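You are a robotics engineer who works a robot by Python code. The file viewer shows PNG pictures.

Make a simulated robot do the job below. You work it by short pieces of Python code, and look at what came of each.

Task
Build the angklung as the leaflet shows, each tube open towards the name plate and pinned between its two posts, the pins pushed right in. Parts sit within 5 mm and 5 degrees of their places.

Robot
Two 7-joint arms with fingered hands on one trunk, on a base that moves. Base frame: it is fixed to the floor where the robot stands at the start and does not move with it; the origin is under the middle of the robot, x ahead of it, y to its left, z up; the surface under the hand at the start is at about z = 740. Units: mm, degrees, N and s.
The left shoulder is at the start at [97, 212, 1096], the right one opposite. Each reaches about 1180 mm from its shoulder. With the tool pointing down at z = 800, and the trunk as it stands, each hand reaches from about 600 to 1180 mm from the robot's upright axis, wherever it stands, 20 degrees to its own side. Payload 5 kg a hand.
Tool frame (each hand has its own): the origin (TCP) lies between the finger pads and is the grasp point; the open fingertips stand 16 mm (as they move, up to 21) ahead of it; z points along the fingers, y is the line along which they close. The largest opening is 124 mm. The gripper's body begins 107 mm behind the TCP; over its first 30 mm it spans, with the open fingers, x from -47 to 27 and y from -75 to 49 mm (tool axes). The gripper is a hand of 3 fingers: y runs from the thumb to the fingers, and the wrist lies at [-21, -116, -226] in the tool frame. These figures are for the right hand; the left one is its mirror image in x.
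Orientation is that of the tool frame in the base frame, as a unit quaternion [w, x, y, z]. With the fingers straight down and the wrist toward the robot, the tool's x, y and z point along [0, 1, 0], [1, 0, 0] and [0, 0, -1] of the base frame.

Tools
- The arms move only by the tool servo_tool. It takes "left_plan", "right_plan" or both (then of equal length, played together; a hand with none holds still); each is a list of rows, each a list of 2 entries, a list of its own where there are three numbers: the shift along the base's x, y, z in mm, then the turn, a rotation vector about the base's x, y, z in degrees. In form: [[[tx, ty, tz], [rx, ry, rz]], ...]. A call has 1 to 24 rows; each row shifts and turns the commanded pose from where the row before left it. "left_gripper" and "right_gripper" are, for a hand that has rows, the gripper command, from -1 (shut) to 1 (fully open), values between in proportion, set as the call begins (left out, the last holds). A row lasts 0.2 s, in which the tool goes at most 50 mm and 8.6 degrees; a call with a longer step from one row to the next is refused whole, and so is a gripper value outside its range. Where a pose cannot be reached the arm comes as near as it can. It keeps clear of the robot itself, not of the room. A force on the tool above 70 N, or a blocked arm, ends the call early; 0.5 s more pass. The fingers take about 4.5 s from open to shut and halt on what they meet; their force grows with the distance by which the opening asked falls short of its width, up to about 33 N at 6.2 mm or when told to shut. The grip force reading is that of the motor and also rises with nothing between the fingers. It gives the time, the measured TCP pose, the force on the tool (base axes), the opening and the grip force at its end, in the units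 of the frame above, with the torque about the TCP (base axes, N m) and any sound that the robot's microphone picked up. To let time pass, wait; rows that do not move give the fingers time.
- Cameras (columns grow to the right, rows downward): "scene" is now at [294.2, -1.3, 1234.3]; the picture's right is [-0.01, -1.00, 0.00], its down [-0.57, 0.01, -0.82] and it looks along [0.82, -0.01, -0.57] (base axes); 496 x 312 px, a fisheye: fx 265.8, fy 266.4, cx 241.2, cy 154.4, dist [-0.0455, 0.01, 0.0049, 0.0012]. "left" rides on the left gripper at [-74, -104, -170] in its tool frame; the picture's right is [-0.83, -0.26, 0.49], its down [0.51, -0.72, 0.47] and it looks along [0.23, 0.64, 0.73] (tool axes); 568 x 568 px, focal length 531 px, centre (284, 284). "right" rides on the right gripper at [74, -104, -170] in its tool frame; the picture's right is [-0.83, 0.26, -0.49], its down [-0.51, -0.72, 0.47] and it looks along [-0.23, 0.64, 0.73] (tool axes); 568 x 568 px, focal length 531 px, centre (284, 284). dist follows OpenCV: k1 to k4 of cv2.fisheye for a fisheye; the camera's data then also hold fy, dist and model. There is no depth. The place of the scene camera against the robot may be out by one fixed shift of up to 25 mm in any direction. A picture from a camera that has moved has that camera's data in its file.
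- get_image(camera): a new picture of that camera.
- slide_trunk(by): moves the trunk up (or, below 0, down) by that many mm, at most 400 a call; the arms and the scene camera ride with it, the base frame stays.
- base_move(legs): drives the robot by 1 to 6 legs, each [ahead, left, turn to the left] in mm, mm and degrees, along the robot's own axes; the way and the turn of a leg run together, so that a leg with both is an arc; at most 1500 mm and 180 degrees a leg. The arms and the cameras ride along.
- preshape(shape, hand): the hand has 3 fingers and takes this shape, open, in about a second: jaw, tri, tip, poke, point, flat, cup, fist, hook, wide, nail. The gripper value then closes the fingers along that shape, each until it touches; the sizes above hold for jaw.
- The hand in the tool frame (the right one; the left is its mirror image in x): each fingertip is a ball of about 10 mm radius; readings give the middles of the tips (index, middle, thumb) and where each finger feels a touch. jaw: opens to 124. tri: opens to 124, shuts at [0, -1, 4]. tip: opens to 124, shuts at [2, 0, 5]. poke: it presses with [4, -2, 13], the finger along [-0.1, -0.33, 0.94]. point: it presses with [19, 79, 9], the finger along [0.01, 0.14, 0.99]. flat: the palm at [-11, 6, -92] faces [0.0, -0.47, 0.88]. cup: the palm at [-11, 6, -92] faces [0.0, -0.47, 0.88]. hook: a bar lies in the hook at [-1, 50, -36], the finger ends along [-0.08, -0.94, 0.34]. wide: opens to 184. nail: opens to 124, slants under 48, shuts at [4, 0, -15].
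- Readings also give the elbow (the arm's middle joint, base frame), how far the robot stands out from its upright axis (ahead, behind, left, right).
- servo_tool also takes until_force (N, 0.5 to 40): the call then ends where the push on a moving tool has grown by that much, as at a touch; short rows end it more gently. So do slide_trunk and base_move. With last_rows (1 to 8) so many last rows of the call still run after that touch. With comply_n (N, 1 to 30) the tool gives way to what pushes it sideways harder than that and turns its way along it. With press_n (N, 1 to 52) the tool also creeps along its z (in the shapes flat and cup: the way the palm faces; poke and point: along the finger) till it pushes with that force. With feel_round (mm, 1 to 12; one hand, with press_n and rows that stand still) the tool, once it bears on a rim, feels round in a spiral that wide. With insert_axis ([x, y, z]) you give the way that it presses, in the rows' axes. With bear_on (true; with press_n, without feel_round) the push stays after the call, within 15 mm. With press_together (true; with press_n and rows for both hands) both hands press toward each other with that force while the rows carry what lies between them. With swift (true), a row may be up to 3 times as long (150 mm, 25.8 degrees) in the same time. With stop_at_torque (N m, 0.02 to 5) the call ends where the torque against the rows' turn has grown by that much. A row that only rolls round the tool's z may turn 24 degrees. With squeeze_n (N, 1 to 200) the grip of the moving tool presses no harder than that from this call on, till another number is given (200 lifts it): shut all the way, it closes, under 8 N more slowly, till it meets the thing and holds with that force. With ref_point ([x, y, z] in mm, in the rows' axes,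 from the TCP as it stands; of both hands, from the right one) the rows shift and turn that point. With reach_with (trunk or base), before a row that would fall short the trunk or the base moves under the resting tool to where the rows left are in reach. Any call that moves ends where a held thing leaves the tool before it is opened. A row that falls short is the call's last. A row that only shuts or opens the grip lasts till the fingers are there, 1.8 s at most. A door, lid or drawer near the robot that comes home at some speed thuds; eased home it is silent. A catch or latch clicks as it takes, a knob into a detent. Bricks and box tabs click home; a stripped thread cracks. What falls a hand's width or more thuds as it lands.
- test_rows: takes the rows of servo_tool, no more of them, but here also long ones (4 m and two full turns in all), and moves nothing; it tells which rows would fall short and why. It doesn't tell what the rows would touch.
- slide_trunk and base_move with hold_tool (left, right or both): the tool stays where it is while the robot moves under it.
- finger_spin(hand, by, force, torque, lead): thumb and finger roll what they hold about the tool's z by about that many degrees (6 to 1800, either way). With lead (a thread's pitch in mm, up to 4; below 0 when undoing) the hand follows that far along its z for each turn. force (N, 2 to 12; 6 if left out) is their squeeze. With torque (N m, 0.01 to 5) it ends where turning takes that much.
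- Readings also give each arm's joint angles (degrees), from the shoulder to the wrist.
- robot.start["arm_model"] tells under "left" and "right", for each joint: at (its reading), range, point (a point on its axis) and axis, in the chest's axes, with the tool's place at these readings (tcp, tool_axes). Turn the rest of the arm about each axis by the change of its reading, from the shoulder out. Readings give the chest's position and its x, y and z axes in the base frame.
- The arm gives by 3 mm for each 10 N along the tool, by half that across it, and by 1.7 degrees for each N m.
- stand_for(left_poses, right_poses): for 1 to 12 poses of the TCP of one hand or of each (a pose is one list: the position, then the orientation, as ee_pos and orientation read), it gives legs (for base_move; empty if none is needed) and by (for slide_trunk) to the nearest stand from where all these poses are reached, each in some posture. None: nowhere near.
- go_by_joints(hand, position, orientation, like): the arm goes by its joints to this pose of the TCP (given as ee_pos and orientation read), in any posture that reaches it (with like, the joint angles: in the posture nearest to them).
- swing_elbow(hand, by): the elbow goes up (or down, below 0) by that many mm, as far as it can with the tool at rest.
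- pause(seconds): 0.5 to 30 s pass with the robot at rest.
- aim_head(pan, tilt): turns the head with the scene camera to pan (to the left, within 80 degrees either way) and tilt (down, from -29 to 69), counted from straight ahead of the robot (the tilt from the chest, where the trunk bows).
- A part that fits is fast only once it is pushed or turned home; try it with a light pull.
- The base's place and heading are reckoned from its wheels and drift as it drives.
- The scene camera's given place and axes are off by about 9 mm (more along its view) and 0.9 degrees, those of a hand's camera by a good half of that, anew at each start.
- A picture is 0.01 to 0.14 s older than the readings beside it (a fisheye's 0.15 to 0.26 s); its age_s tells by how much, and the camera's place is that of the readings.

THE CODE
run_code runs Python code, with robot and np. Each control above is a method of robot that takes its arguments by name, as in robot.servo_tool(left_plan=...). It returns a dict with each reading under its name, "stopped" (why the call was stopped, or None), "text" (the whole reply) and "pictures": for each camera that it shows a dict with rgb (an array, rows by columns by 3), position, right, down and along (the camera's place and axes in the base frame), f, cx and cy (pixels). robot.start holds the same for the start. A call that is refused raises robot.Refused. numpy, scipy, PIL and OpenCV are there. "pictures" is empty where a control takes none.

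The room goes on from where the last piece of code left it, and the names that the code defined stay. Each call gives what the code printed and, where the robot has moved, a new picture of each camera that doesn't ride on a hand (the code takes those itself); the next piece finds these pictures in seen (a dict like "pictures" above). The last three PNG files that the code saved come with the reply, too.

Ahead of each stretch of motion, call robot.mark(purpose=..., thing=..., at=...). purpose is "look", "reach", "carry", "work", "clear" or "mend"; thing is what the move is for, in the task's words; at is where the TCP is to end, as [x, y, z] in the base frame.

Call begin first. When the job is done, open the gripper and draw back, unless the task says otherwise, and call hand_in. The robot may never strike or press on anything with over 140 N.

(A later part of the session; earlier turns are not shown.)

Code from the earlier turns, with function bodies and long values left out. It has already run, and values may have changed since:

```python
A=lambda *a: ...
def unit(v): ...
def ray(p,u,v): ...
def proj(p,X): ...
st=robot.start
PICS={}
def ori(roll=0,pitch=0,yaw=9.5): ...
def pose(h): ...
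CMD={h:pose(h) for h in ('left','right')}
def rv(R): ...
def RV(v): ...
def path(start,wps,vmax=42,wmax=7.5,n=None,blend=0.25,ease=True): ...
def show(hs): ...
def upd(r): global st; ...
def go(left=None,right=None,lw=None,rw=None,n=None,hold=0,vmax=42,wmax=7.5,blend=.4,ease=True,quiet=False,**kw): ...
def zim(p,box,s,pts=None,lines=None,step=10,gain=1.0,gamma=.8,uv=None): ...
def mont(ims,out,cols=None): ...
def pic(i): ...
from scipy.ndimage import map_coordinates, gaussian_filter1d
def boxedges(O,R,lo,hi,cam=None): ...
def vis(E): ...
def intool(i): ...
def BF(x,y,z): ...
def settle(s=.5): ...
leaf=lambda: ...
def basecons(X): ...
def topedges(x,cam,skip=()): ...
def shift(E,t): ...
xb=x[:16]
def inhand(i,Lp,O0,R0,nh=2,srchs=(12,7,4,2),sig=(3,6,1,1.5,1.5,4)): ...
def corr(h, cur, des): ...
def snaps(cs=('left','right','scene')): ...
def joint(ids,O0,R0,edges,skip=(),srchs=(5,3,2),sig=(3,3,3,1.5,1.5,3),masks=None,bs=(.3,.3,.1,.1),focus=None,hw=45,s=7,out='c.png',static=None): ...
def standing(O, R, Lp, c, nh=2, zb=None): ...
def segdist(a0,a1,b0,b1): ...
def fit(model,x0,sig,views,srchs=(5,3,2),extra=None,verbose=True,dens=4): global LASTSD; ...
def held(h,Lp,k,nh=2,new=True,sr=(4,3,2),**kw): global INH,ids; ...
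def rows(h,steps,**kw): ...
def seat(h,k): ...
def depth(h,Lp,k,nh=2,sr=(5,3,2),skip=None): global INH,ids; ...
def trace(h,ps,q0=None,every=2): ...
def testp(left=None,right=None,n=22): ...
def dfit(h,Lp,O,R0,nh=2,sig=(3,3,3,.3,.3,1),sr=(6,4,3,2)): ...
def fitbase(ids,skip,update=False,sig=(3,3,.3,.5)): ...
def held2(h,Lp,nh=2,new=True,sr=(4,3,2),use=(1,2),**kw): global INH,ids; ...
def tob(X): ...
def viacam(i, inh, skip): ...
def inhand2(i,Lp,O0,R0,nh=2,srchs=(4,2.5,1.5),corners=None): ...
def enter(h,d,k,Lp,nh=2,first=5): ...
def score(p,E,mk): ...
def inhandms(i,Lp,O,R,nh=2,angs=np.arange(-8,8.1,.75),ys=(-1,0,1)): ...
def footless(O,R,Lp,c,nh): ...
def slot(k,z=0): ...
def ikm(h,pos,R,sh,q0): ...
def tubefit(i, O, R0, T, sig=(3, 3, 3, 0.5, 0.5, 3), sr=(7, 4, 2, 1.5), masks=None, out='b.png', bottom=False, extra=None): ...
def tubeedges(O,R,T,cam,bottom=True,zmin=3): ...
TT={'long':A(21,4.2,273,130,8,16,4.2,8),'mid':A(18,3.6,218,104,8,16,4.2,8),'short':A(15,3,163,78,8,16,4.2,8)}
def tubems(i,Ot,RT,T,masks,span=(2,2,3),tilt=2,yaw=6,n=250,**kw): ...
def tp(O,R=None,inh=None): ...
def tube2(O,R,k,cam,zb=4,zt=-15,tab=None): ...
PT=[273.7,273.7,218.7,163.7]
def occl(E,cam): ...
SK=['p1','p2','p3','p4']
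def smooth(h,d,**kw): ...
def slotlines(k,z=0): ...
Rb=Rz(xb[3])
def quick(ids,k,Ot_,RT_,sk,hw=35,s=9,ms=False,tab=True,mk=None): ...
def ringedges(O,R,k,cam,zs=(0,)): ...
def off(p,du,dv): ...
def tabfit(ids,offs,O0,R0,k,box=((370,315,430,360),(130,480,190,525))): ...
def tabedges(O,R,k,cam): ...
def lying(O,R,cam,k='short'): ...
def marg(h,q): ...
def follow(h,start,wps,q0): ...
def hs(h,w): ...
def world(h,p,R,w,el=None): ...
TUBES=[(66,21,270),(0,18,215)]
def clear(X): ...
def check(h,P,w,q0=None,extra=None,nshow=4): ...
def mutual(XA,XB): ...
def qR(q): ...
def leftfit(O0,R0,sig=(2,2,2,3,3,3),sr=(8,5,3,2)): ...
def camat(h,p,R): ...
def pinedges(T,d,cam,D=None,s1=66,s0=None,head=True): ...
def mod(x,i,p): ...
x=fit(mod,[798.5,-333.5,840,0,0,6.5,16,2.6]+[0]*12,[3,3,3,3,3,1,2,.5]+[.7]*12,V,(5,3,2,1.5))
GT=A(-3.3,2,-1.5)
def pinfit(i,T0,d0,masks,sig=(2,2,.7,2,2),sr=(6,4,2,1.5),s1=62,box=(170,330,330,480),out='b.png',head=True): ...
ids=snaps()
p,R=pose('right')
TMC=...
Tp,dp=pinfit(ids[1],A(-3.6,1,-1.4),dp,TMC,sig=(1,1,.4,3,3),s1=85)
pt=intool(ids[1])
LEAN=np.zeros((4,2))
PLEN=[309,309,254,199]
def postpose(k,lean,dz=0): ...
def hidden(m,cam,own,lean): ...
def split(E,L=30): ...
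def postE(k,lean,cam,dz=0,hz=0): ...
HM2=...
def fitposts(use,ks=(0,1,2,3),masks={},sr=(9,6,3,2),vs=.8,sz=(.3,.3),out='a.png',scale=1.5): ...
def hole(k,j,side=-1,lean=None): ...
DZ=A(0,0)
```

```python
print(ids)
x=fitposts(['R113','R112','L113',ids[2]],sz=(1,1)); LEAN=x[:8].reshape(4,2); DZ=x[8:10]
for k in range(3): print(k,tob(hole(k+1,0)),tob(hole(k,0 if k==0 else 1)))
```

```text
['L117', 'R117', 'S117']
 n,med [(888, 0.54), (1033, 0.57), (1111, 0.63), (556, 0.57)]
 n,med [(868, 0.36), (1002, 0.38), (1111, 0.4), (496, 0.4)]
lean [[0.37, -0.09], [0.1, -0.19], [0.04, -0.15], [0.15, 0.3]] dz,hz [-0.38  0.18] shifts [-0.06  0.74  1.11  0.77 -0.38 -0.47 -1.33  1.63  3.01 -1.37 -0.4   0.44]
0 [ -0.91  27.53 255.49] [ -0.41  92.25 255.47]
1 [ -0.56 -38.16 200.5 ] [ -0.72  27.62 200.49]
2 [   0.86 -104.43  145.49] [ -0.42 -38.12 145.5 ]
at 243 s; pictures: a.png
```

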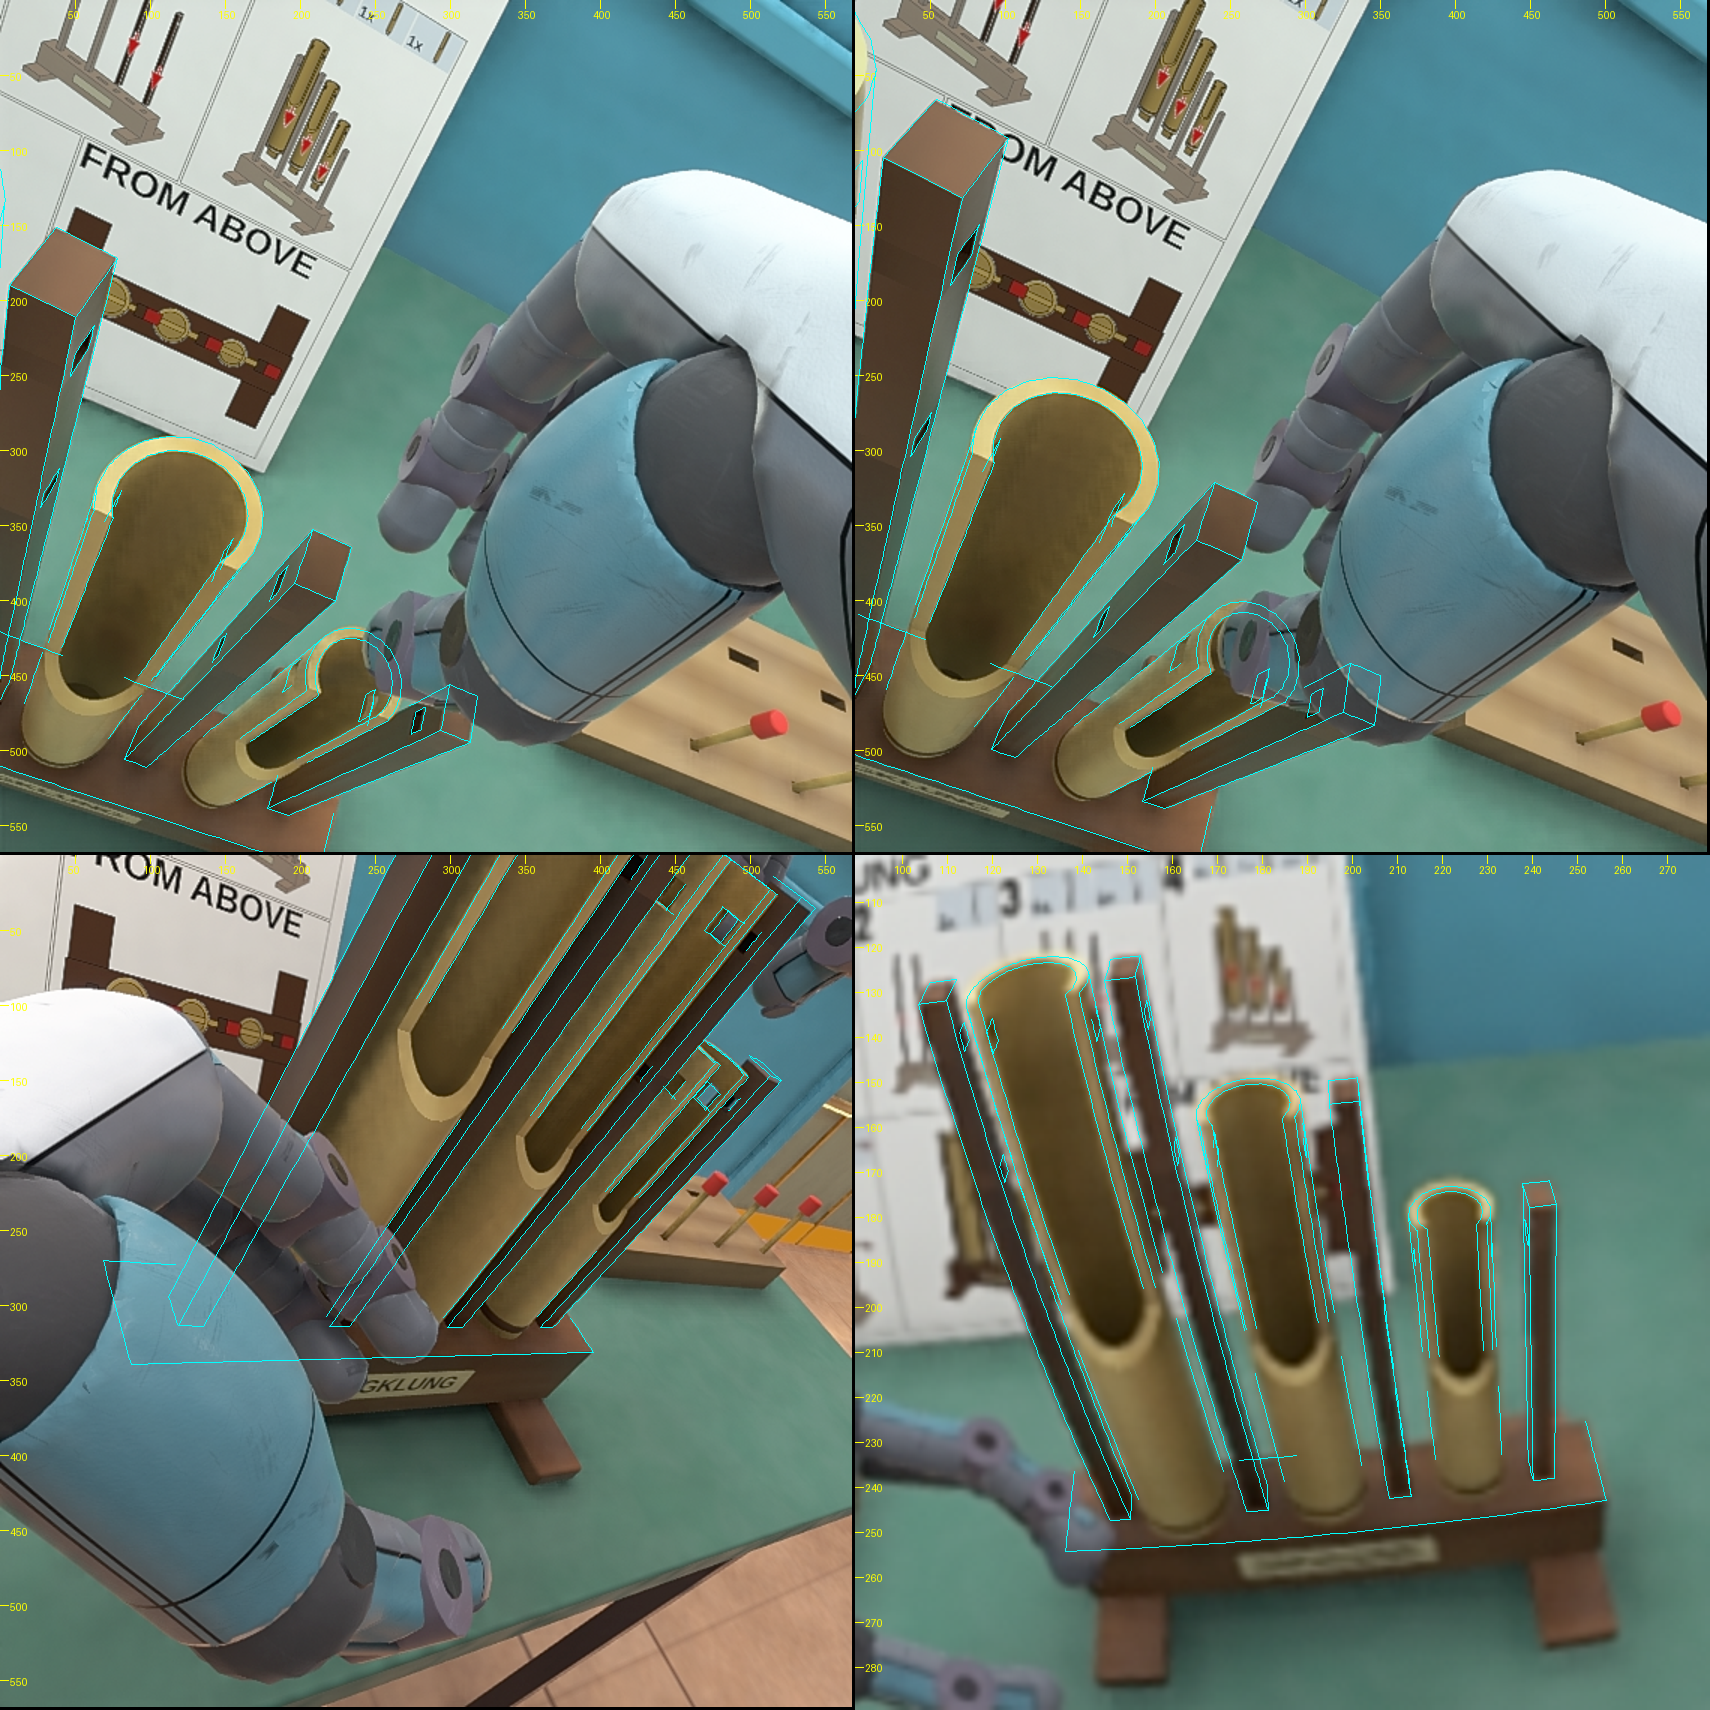

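```python
LP=98.
def tipray(i,u,v,T,L):
    pt=intool(i); d=ray(pt,u,v); d=unit(d[1] if isinstance(d,tuple) else d); o=pt['position']-T; b=o@d
    return pt['position']+d*(-b+np.sqrt(b*b-o@o+L*L))
tipT=tipray(ids[1],207.8,444.8,Tp,LP); dp=unit(tipT-Tp); print(tipT,dp)
def pintool(tip,dirb=A(0,1,0),base=None):
    R0=ori(90,0,xb[3]) if base is None else base; a=R0@dp; b=Rb@unit(dirb); w=np.cross(a,b)
    R=(RV(unit(w)*np.degrees(np.arcsin(np.linalg.norm(w)))) if np.linalg.norm(w)>1e-9 else np.eye(3))@R0
    return tip-R@tipT,R
pinS=np.array([[*(Tp+dp*s),3] for s in (30,50,70,85,96)])
PINS=[A(814,-421),A(829,-505)]
e=pintool(BF(-.7,12,255.3)); e1=pintool(BF(0,-75,256))
W=[(CMD['right'][0]+A(-25,5,45),ori(14,0,7)),e1,e]
P=path(CMD['right'],W,blend=.4); print(len(P)); _=check('right',P,3,None,pinS,6); testp(None,W+[pintool(BF(0,110,255.3))])
_=check('right',path(e,[pintool(BF(-.7,110,255.3))],n=8),3,_[1],None,6)
```

```text
[-3.09  0.47 96.51] [ 0.01 -0.01  1.  ]
16
right err 0 margin 17.0 [  84.   55.  -50.  127. -103.   17.  -93.] [('p2', (15, 36, 15)), ('t66', (32, 36, 15)), ('p3', (34, 36, 13)), ('p4', (37, 36, 9)), ('t0', (37, 35, 14)), ('table', (42, 36, 0))]
every row is in reach
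right fingertips at the last pose, as now bent (base frame): [[633.0, 17.0, 1062.0], [636.0, 18.0, 1037.0], [612.0, 12.0, 1054.0]]
right err 0 margin 16.0 [  79.   39.  -45.  128. -128.   30.  -77.] [('p2', (0, 0, 7)), ('p3', (14, 5, 3)), ('t0', (17, 6, 6)), ('t66', (18, 0, 7)), ('p4', (59, 16, 6)), ('t-66', (65, 16, 7))]
at 243 s; pictures: scene
```

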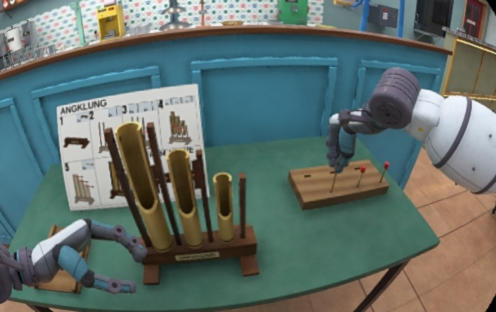

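```python
r=go(right=W,n=19,hold=2)
ids=snaps(); print(ids)
p,R=pose('right')
def pinview(ids,k,out='a.png',T=None,tip=None):
    p,R=pose('right'); T=p+R@Tp if T is None else T; tip=p+R@tipT if tip is None else tip; ims=[]
    for i in ids:
        q=pic(i); c=q['position']; u,v=proj(q,hole(k+1,0)); f=.45 if i[0]=='S' else 1
        if i[0]=='L' and not(0<u<568 and 0<v<568): continue
        ims.append(zim(q,(u-55*f,v-50*f,u+55*f,v+50*f),7/f,gain=1.3,lines=vis(postE(k+1,LEAN[k+1],c,*DZ))+[(T,tip)]))
    mont(ims,out,len(ims))
pinview(ids,0)
zim(pic(ids[1]),(0,200,400,568),3,step=20).save('b.png')
```

```text
t 247.5 stopped None chest [71.1, -94.1, 1108.6] base [-9.3, -88.9, -0.1]
right [ 642.4  -85.7 1052.8] dpos [ 2.78  0.46 -0.58] drot [-0.24 -0.39 -0.13] F [0.7, 0.0, 0.0] M [-0.02, -0.02, 0.0] w 3.9 gf 7.1
  tips [[9.0, 7.4, 4.6], [-15.8, 10.8, 4.7], [0.4, -12.3, 3.3]] q [92.3, 57.8, -59.7, 126.3, -107.0, 11.2, -86.9] elb [330.7, -695.1, 956.8]
   left_mean force [0.33, -0.08, 0.09]
   right_mean force [0.31, -0.03, 0.26]
   right_touch [[1.9, 5.9, 3.7], [-10.3, 6.9, 5.0], [-2.3, -4.4, 2.8]]
   right joints allow a turn about the tool's z of [360.0, -150.0]
['L118', 'R118', 'S118']
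at 247 s; pictures: scene, a.png, b.png
```

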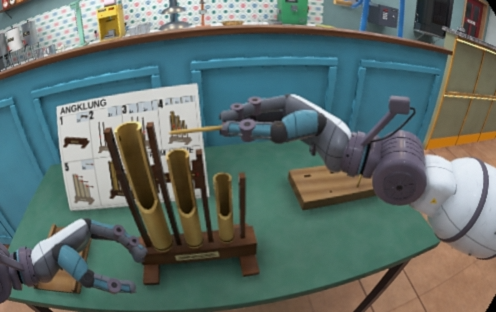

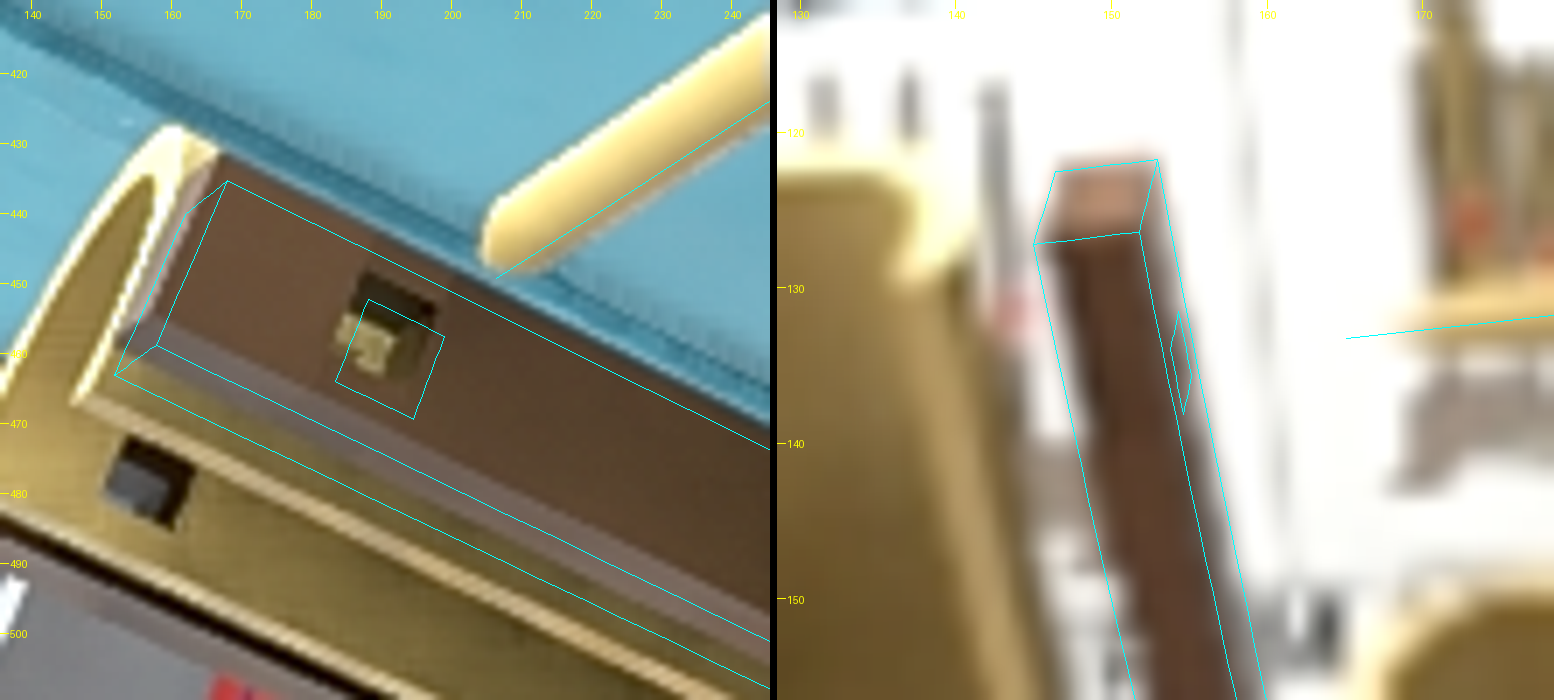

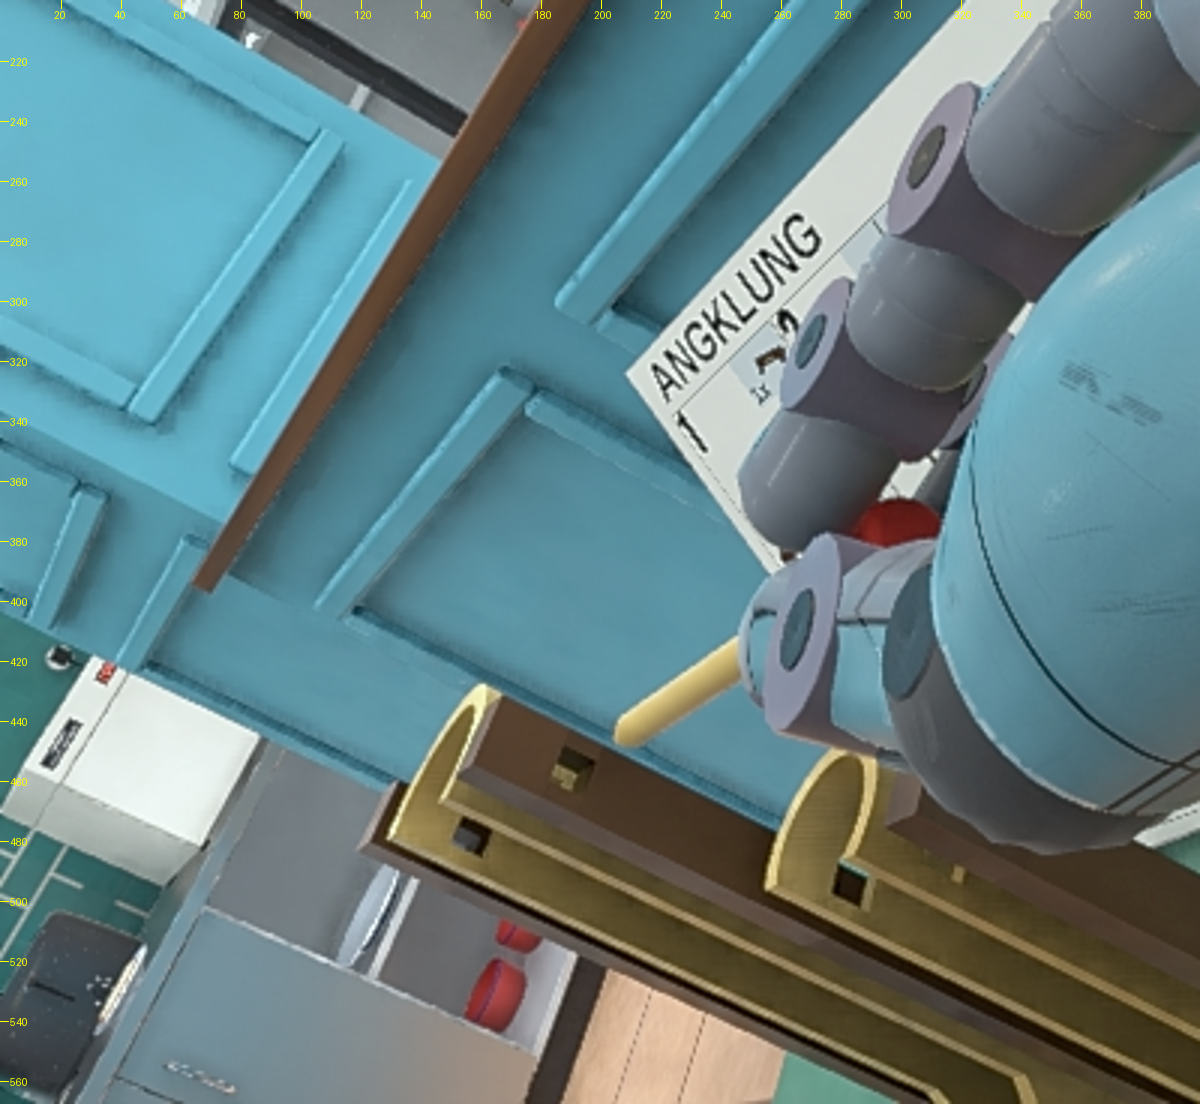

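```python
def t2w(i):
    a,b=pic(i),intool(i); Ma=np.c_[a['right'],a['down'],a['along']]; Mb=np.c_[b['right'],b['down'],b['along']]; R=Ma@Mb.T
    return a['position']-R@b['position'],R
print(t2w(ids[1])[0],pose('right')[0],rv(t2w(ids[1])[1]@pose('right')[1].T))
def shaftE(T,C,cam,s0=30,r=2.55,cap=True,ymax=None):
    L=np.linalg.norm(C-T); d=(C-T)/L; w=unit(C-cam); v=unit(np.cross(d,w)); e=np.cross(w,v); e*=np.sign(e@d); E=[]; ss=np.linspace(s0,L,7)
    for sg in (-1,1): E+=[(T+d*a+sg*r*v,T+d*b+sg*r*v,True) for a,b in zip(ss[:-1],ss[1:])]
    b=np.linspace(-np.pi/2,np.pi/2,4); k=1+(b[1]-b[0])**2/12
    E+=[(C+r*k*(np.cos(x)*e+np.sin(x)*v),C+r*k*(np.cos(y)*e+np.sin(y)*v),cap) for x,y in zip(b[:-1],b[1:])]
    return E
def pinjoint(ids,k,C0,Lc=91.5,sL=3,sr=(6,4,2,1.5),out='a.png',left=False):
    use=[ids[1],ids[2]]+([ids[0]] if left else []); p0,R0=t2w(ids[1]); Tw=p0+R0@Tp
    V=[(pic(i),HM2.get(PICS[i][0],[]),.6) for i in use]; ks=(k,k+1); n=len(use)
    vi=[[v and not hidden((a+b)/2,p['position'],j,LEAN) and tob((a+b)/2)[2]>PT[k+1]-110 for j in ks for a,b,v in postE(j,LEAN[j],p['position'])] for p,_,_ in V]
    y,r,H=TUBES[k]; ST=[[(a,b,True) for a,b,v in tubeedges(BF(0,y,0),Rb,TT[('long','mid','short')[k]],p['position'],False,16) if v and tob(a)[2]>H-90 and not hidden((a+b)/2,p['position'],('t',y),LEAN)] for p,_,_ in V]
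    def mod(x,i,p):
        c=p['position']; sh=x[7+3*i:10+3*i]; E=[e for m,j in enumerate(ks) for e in postE(j,x[3+2*m:5+2*m],c,*DZ)]
        S=shaftE(Tw-x[7:10],x[:3]-x[7:10],c-sh,s0=30 if i==1 else 52)
        return shift([(a,b,v) for (a,b,_),v in zip(E,vi[i])]+ST[i]+S,sh)
    x=fit(mod,np.r_[p0+R0@C0,LEAN[k],LEAN[k+1],np.zeros(3*n)],[4]*3+[.15]*4+[1.5]*(3*n),V,sr,extra=lambda x:A((np.linalg.norm(x[:3]-Tw)-Lc)/sL),verbose=False)
    C=x[:3]-x[7:10]; T=Tw-x[7:10]; ln=LEAN.copy(); ln[k]=x[3:5]; ln[k+1]=x[5:7]
    print('tip',tob(C),'head',tob(T),'L',np.linalg.norm(C-T).round(1),'holes',tob(hole(k+1,0,lean=ln)),tob(hole(k,min(k,1),lean=ln)),'shifts',x[7:],'tip in tool',R0.T@(x[:3]-p0))
    ims=[]
    for i,(q,_,_) in enumerate(V):
        u,v=proj(q,(hole(k+1,0)+C)/2); f=.45 if i==1 else 1
        ims.append(zim(q,(u-55*f,v-50*f,u+55*f,v+50*f),6/f,gain=1.0,lines=vis(mod(x,i,q))))
    mont(ims,out,len(ims)); return C,T,ln,R0.T@(x[:3]-p0)
C,T,ln,Ct=pinjoint(ids,0,tipray(ids[1],209.5,443.5,Tp,91.5))
```

```text
[ 644.71  -86.47 1053.2 ] [ 642.4  -85.7 1052.8] [0.04 0.09 0.03]
 n,med [(312, 0.19), (119, 0.34)]
tip [ -0.68   3.63 255.84] head [  2.91 -87.69 253.26] L 91.4 holes [ -0.76  25.93 255.46] [ -0.76  92.05 255.46] shifts [ 1.28  0.74  1.87 -0.39  0.54  0.11] tip in tool [-0.14 -3.17 89.75]
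at 247 s; pictures: a.png
```

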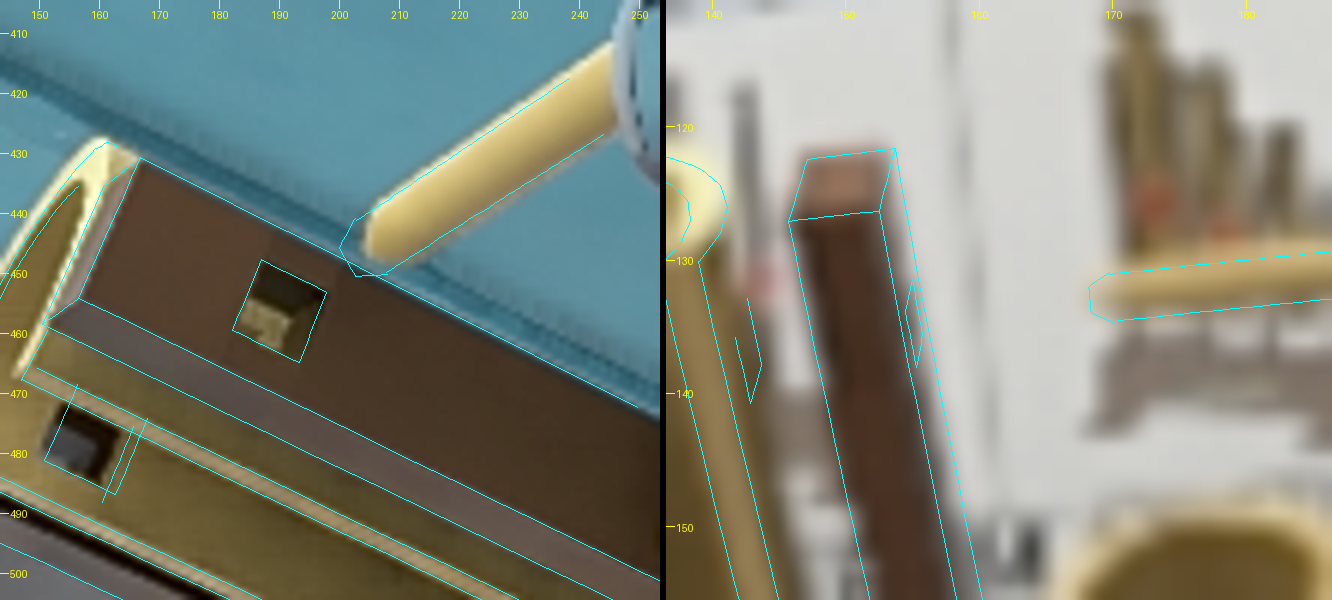

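```python
def pinjoint(ids,k,uv,Lc=91.5,sL=3,sr=(6,4,2,1.5),out='a.png',left=False):
    use=[ids[1],ids[2]]+([ids[0]] if left else []); p0,R0=t2w(ids[1]); Tw=p0+R0@Tp; C0=tipray(ids[1],*uv,Tp,Lc)
    V=[(pic(i),HM2.get(PICS[i][0],[]),.6) for i in use]; ks=(k,k+1); n=len(use)
    vi=[[v and not hidden((a+b)/2,p['position'],j,LEAN) and tob((a+b)/2)[2]>PT[k+1]-110 for j in ks for a,b,v in postE(j,LEAN[j],p['position'])] for p,_,_ in V]
    y,r,H=TUBES[k]; ST=[[(a,b,True) for a,b,v in tubeedges(BF(0,y,0),Rb,TT[('long','mid','short')[k]],p['position'],False,16) if v and tob(a)[2]>H-90 and not hidden((a+b)/2,p['position'],('t',y),LEAN)] for p,_,_ in V]
    def mod(x,i,p):
        c=p['position']; sh=x[7+3*i:10+3*i]; E=[e for m,j in enumerate(ks) for e in postE(j,x[3+2*m:5+2*m],c,*DZ)]
        S=shaftE(Tw-x[7:10],x[:3]-x[7:10],c-sh,s0=30) if i else []
        return shift([(a,b,v) for (a,b,_),v in zip(E,vi[i])]+ST[i]+S,sh)
    x=fit(mod,np.r_[p0+R0@C0,LEAN[k],LEAN[k+1],np.zeros(3*n)],[4]*3+[.08]*4+[1.5]*(3*n),V,sr,extra=lambda x:np.r_[(np.linalg.norm(x[:3]-Tw)-Lc)/sL,(proj(V[0][0],x[:3])-uv)/.2],verbose=False)
    C=x[:3]-x[7:10]; T=Tw-x[7:10]; ln=LEAN.copy(); ln[k]=x[3:5]; ln[k+1]=x[5:7]
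    print('tip',tob(C),'head',tob(T),'L',np.linalg.norm(C-T).round(1),'holes',tob(hole(k+1,0,lean=ln)),tob(hole(k,min(k,1),lean=ln)),'shifts',x[7:],'tip in tool',R0.T@(x[:3]-p0))
    ims=[]
    for i,(q,_,_) in enumerate(V):
        u,v=proj(q,(hole(k+1,0)+C)/2); f=.45 if i==1 else 1
        ims.append(zim(q,(u-55*f,v-50*f,u+55*f,v+50*f),6/f,gain=1.0,lines=vis(mod(x,i,q))+(vis(shaftE(Tw,x[:3],q['position'],52)) if i==0 else [])))
    mont(ims,out,len(ims)); return C,T,ln,R0.T@(x[:3]-p0)
C,T,ln,Ct=pinjoint(ids,0,A(209.3,443.6))
q=pic(ids[2]); a=PICS['S117'][1]['rgb'].astype(int); b=q['rgb'].astype(int)
print(np.abs(a-b).sum(2)[128:137,163:176])
```

```text
n,med [(297, 0.18), (119, 0.44)]
tip [  1.46   4.31 254.24] head [  3.09 -87.11 253.3 ] L 91.4 holes [ -0.57  26.54 255.47] [ -0.66  92.26 255.47] shifts [ 1.19  0.14  1.83 -0.52  0.34  0.22] tip in tool [-1.78 -1.22 89.9 ]
[[  5   2   2   1   1   3   8  13   9   3  11  18  13]
 [  3   2   2   0   0   2  10  14  12  19  17  21  44]
 [  2   0   0   2   1   5  13  21  58 132 116 119 132]
 [  2   3   2   3   4  15  27  47 128 251 233 194 187]
 [  1   0   1   1   9  33  71  56  82 180 170 132 112]
 [  1   2   0   3   9  43 111 118  55  72  91  64  34]
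 [  4   0   2   3   4  27  79 100  60  42  63  50  34]
 [  2   1   3   1   2   4  10  27  19  44  44  18  31]
 [  2   3   2   1   2   0   4  20  29   5  15  67  96]]
at 247 s; pictures: a.png
```

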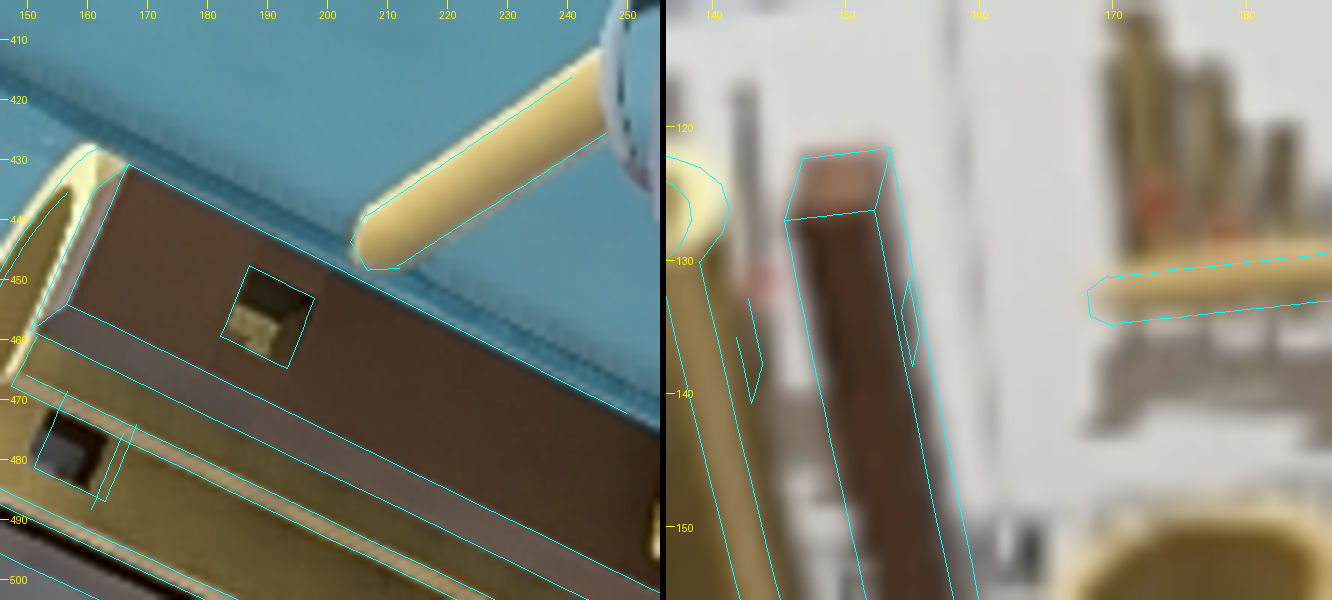

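```python
def pinframe(T,C):
    d=unit(C-T); a=Rb[:,1]; w=np.cross(a,d); return C,RV(unit(w)*np.degrees(np.arcsin(np.linalg.norm(w))))@Rb
def tipuv(i,uv0):
    # centre of the rounded tip, from its outline
    img=np.sqrt(pic(i)['rgb'].astype(np.float32)*255); best=[]
    an=np.radians(np.linspace(70,225,14)); nrm=np.c_[np.cos(an),np.sin(an)]; dd=unit(A(.82,-.57)); nn=A(.57,.82)
    off_=np.vstack([nrm*5.0]+[[dd*s+sg*nn*(5.0+s*.025)] for s in (4,9,14,19) for sg in (-1,1)]); N=np.vstack([nrm]+[[sg*nn] for s in range(4) for sg in (-1,1)])
    yel=img[...,0]+img[...,1]-img[...,2]
    f=lambda P:map_coordinates(yel,[P[:,1],P[:,0]],order=1)
    for du in np.arange(-6,6.01,.25):
        for dv in np.arange(-6,6.01,.25):
            P=uv0+A(du,dv)+off_; best.append((np.sqrt(np.maximum(f(P-N*.8)-f(P+N*.8),0)).sum(),du,dv))
    b=max(best); return uv0+A(b[1],b[2])
print(tipuv(ids[1],A(208,444)))
robot.mark(purpose='work',thing='first pin',at=BF(-2,13,259).round(0).tolist())
cur=pinframe(T,C)
r=go(right=[corr('right',cur,(BF(-.5,13,255.2),Rb)),corr('right',cur,(BF(-.5,21,255.2),Rb))],n=5,hold=1)
ids=snaps(); uvt=tipuv(ids[1],A(209.3,443.6)); print(ids,uvt)
C,T,ln,Ct=pinjoint(ids,0,uvt,sL=1)
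```

```text
[209.   443.25]
t 249.1 stopped None chest [71.2, -94.1, 1108.6] base [-9.3, -88.9, -0.1]
right [ 634.6  -70.4 1056.2] dpos [ 1.27 -0.19  0.95] drot [ 0.38 -0.12 -0.08] F [0.0, -0.3, 0.6] M [0.02, -0.03, 0.02] w 4.2 gf 8.2
  tips [[9.0, 7.4, 4.6], [-14.9, 10.3, 6.1], [0.4, -12.3, 3.3]] q [86.8, 54.3, -53.0, 128.1, -117.6, 16.7, -78.5] elb [334.7, -681.3, 924.2]
   right_touch [[1.7, 4.8, 3.8], [-10.3, 7.3, 5.0], [-2.8, -4.0, 2.9]]
   right joints allow a turn about the tool's z of [360.0, -150.0]
['L119', 'R119', 'S119'] [210.05 441.85]
 n,med [(308, 0.22), (122, 0.51)]
tip [ -1.37  20.44 255.96] head [ -2.22 -71.04 255.27] L 91.5 holes [ -0.46  26.73 255.48] [  1.22  92.01 255.46] shifts [ 0.3   1.76  1.71 -1.67 -0.35  0.06] tip in tool [-1.84 -0.17 89.97]
at 249 s; pictures: scene, a.png
```

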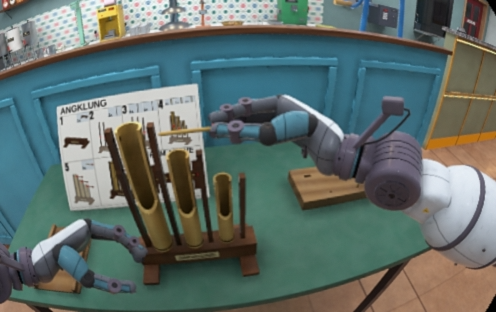

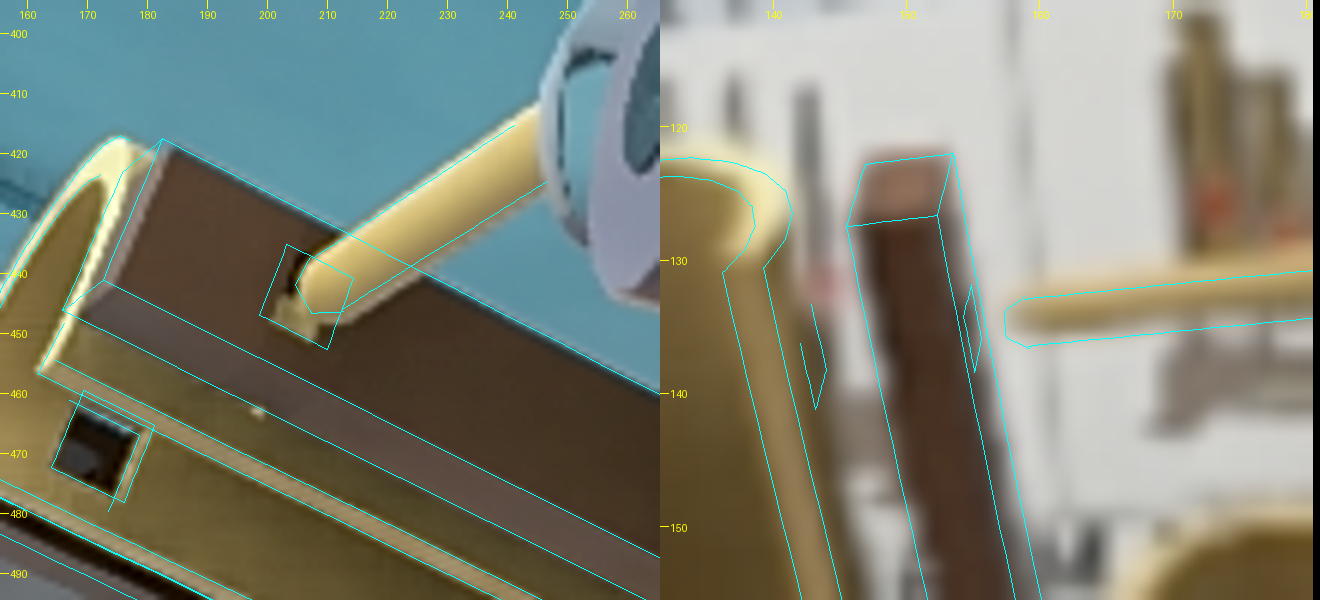

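```python
upd(robot.pause(seconds=0.5)); show(['right'])
ids=snaps(); uvt=tipuv(ids[1],A(209.3,443.6)); print(ids,uvt)
C,T,ln,Ct=pinjoint(ids,0,A(209.4,443.4),sL=1)
zim(pic(ids[1]),(190,425,230,460),22,step=5,uv=[uvt]).save('b.png')
```

```text
t 249.6 stopped None chest [71.2, -94.1, 1108.6] base [-9.3, -88.9, -0.1]
right [ 634.5  -70.4 1056.1] dpos [ 1.17 -0.19  0.85] drot [ 0.38 -0.12 -0.08] F [-0.4, -1.0, -0.5] M [0.02, -0.01, 0.01] w 3.3 gf 5.6
  tips [[9.0, 7.4, 4.6], [-16.3, 10.5, 5.2], [0.8, -13.4, 3.4]] q [86.8, 54.3, -53.0, 128.1, -117.6, 16.7, -78.5] elb [334.7, -681.3, 924.2]
   left_mean force [-0.17, -0.05, -0.01]
   right_mean force [0.12, 0.07, 0.02]
   right_touch [[1.2, 4.7, 4.9], [-9.2, 7.4, 5.1], [-2.1, -4.4, 3.7]]
['L120', 'R120', 'S120'] [211.05 441.85]
 n,med [(311, 0.21), (124, 0.58)]
tip [ -2.33  20.62 256.01] head [ -2.23 -70.83 255.25] L 91.4 holes [ -0.51  26.65 255.48] [  1.19  91.97 255.46] shifts [ 0.33  1.58  1.66 -1.44 -0.22  0.13] tip in tool [-1.79 -1.1  89.91]
at 250 s; pictures: scene, a.png, b.png
```

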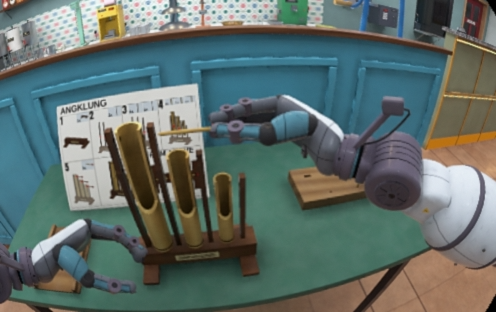

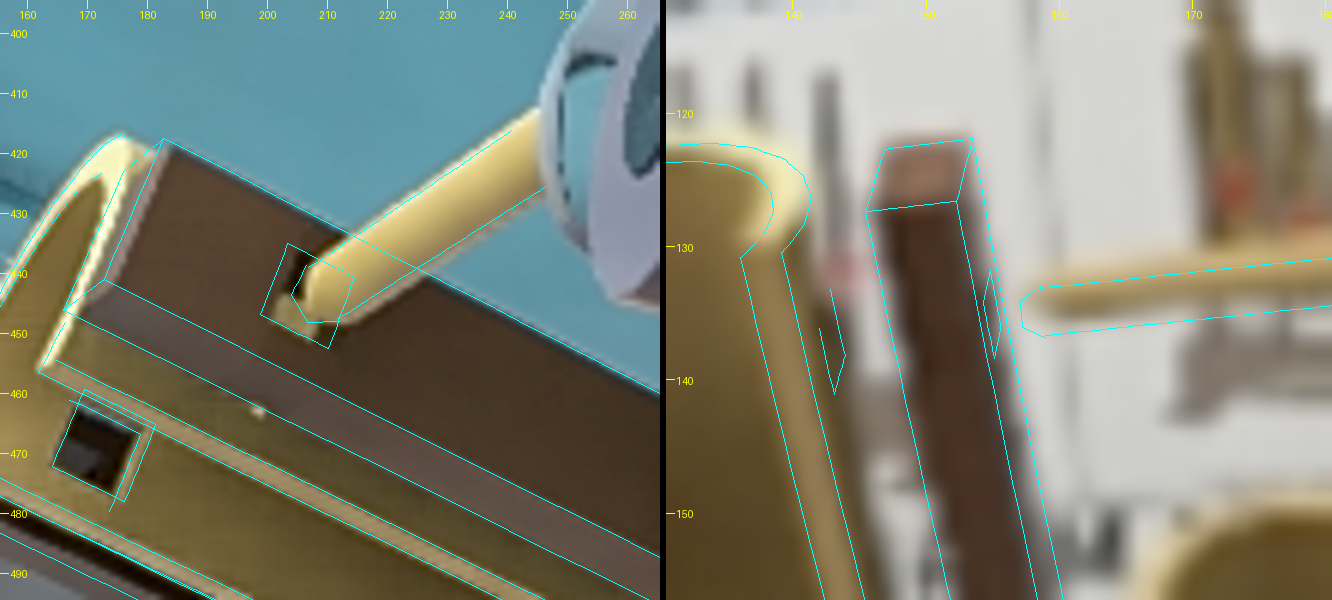

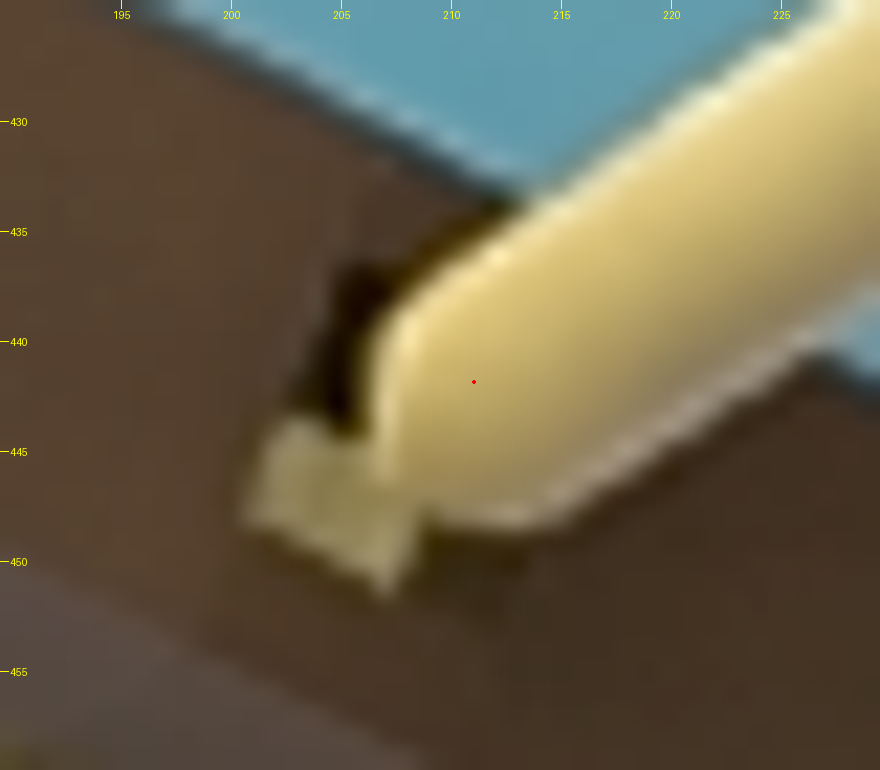

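```python
def look(ids,ref=None,box=(110,330,330,520),sb=(95,105,235,185)):
    ims=[zim(pic(ids[1]),box,4,step=20),zim(pic(ids[2]),sb,6.5)]
    mont(ims,'a.png',2)
r=rows('right',[Rb@A(.3,1.2,-.15)]*2+[Rb@A(0,1.5,0)]*6,until_force=2)
ids=snaps(); print(ids); look(ids)
```

```text
t 251.5 stopped None chest [71.2, -94.0, 1108.5] base [-9.3, -88.9, -0.1]
right [ 632.7  -58.5 1053.4] dpos [ 0.67  0.37 -1.55] drot [ 0.38 -0.12 -0.08] F [0.8, -0.6, 0.2] M [-0.01, 0.02, -0.02] w 2.9 gf 5.6
  tips [[9.0, 7.4, 4.6], [-16.3, 10.5, 5.2], [0.8, -13.4, 3.4]] q [85.2, 52.2, -51.6, 128.4, -120.8, 18.7, -76.8] elb [339.4, -669.2, 911.8]
   right_touch [[1.6, 4.2, 4.7], [-10.1, 7.0, 4.3], [-2.3, -4.0, 4.0]]
   right joints allow a turn about the tool's z of [360.0, -150.0]
['L121', 'R121', 'S121']
at 252 s; pictures: scene, a.png
```

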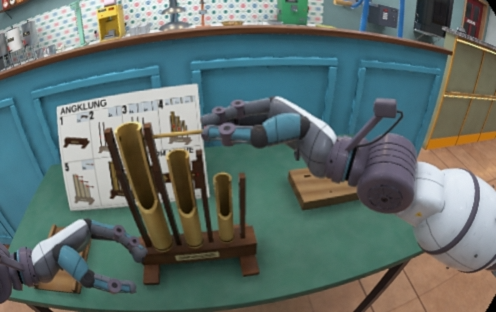

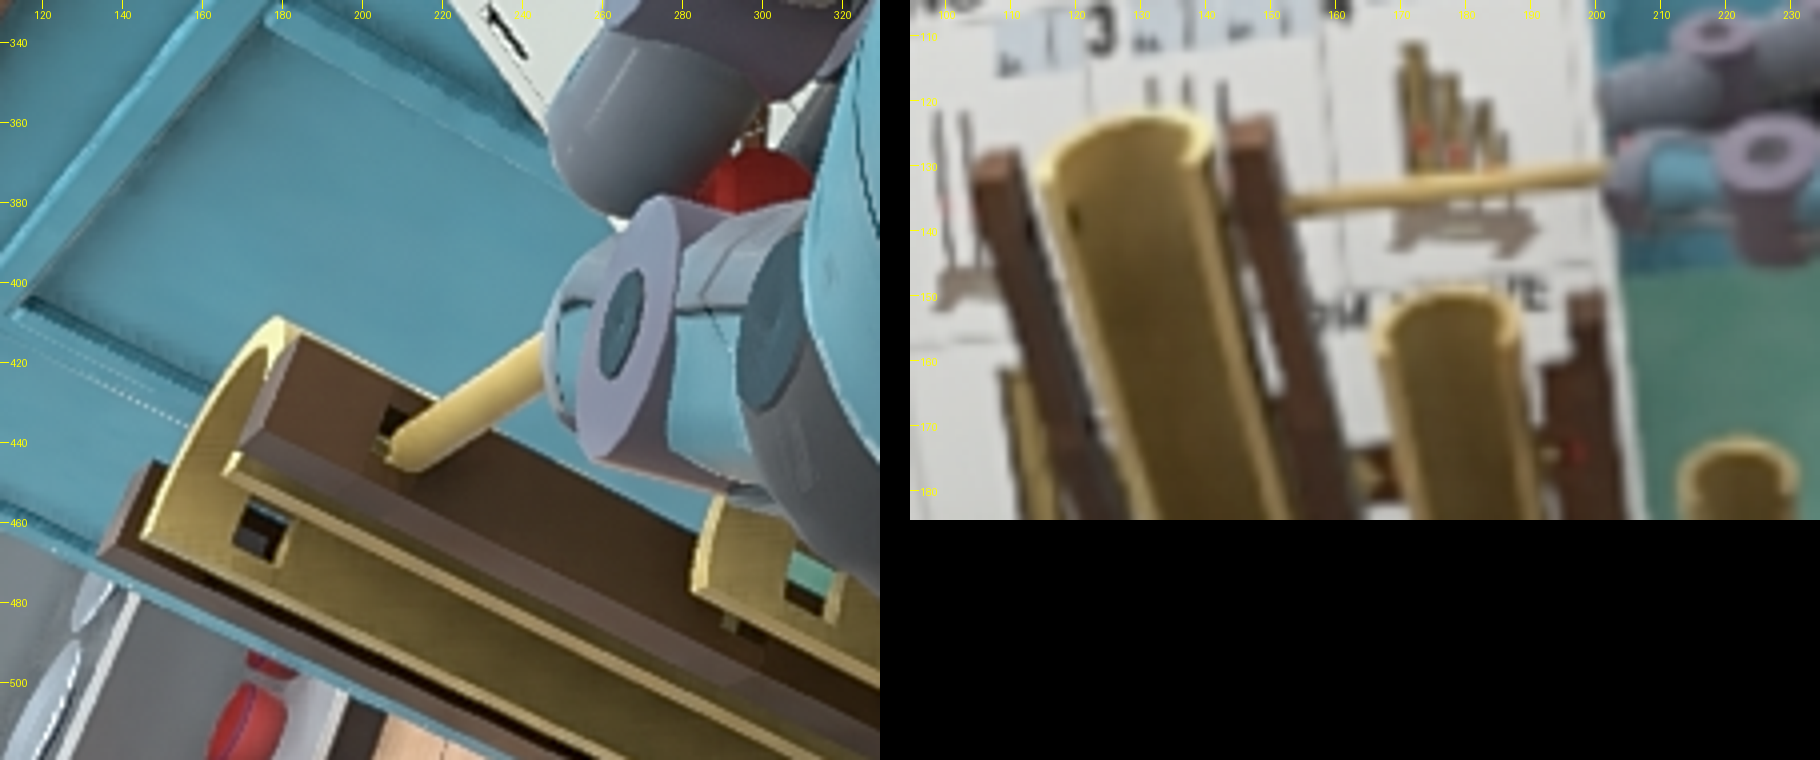

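```python
upd(robot.pause(seconds=0.5)); show(['right'])
ids=snaps(); uvt=tipuv(ids[1],A(211,443)); print(ids,uvt)
mont([zim(pic(ids[1]),(192,422,232,457),22,step=5,uv=[uvt],gain=1.4),zim(pic(ids[2]),(135,115,175,150),22,step=5)],'a.png',2)
q=pic(ids[1]); h=hole(1,0); print([proj(q,h+Rb@e)-proj(q,h) for e in np.eye(3)])
```

```text
t 252.0 stopped None chest [71.2, -94.1, 1108.6] base [-9.3, -88.9, -0.1]
right [ 632.7  -58.6 1053.5] dpos [ 0.67  0.27 -1.45] drot [ 0.38 -0.12 -0.08] F [0.4, 0.2, -0.5] M [0.04, 0.02, -0.02] w 2.9 gf 5.2
  tips [[9.0, 7.4, 4.6], [-16.3, 10.5, 5.2], [0.8, -13.4, 3.4]] q [85.2, 52.2, -51.5, 128.4, -120.8, 18.6, -76.7] elb [339.4, -669.2, 911.8]
   left_mean force [-0.53, -0.14, 0.08]
   right_mean force [-0.21, -0.41, 0.09]
   right_touch [[0.9, 4.7, 5.2], [-9.6, 7.7, 5.5], [-1.0, -4.2, 3.4]]
['L122', 'R122', 'S122'] [211.5 441.5]
[array([ 0.63, -1.73]), array([-0.79,  0.53]), array([-1.65, -0.84])]
at 252 s; pictures: scene, a.png
```

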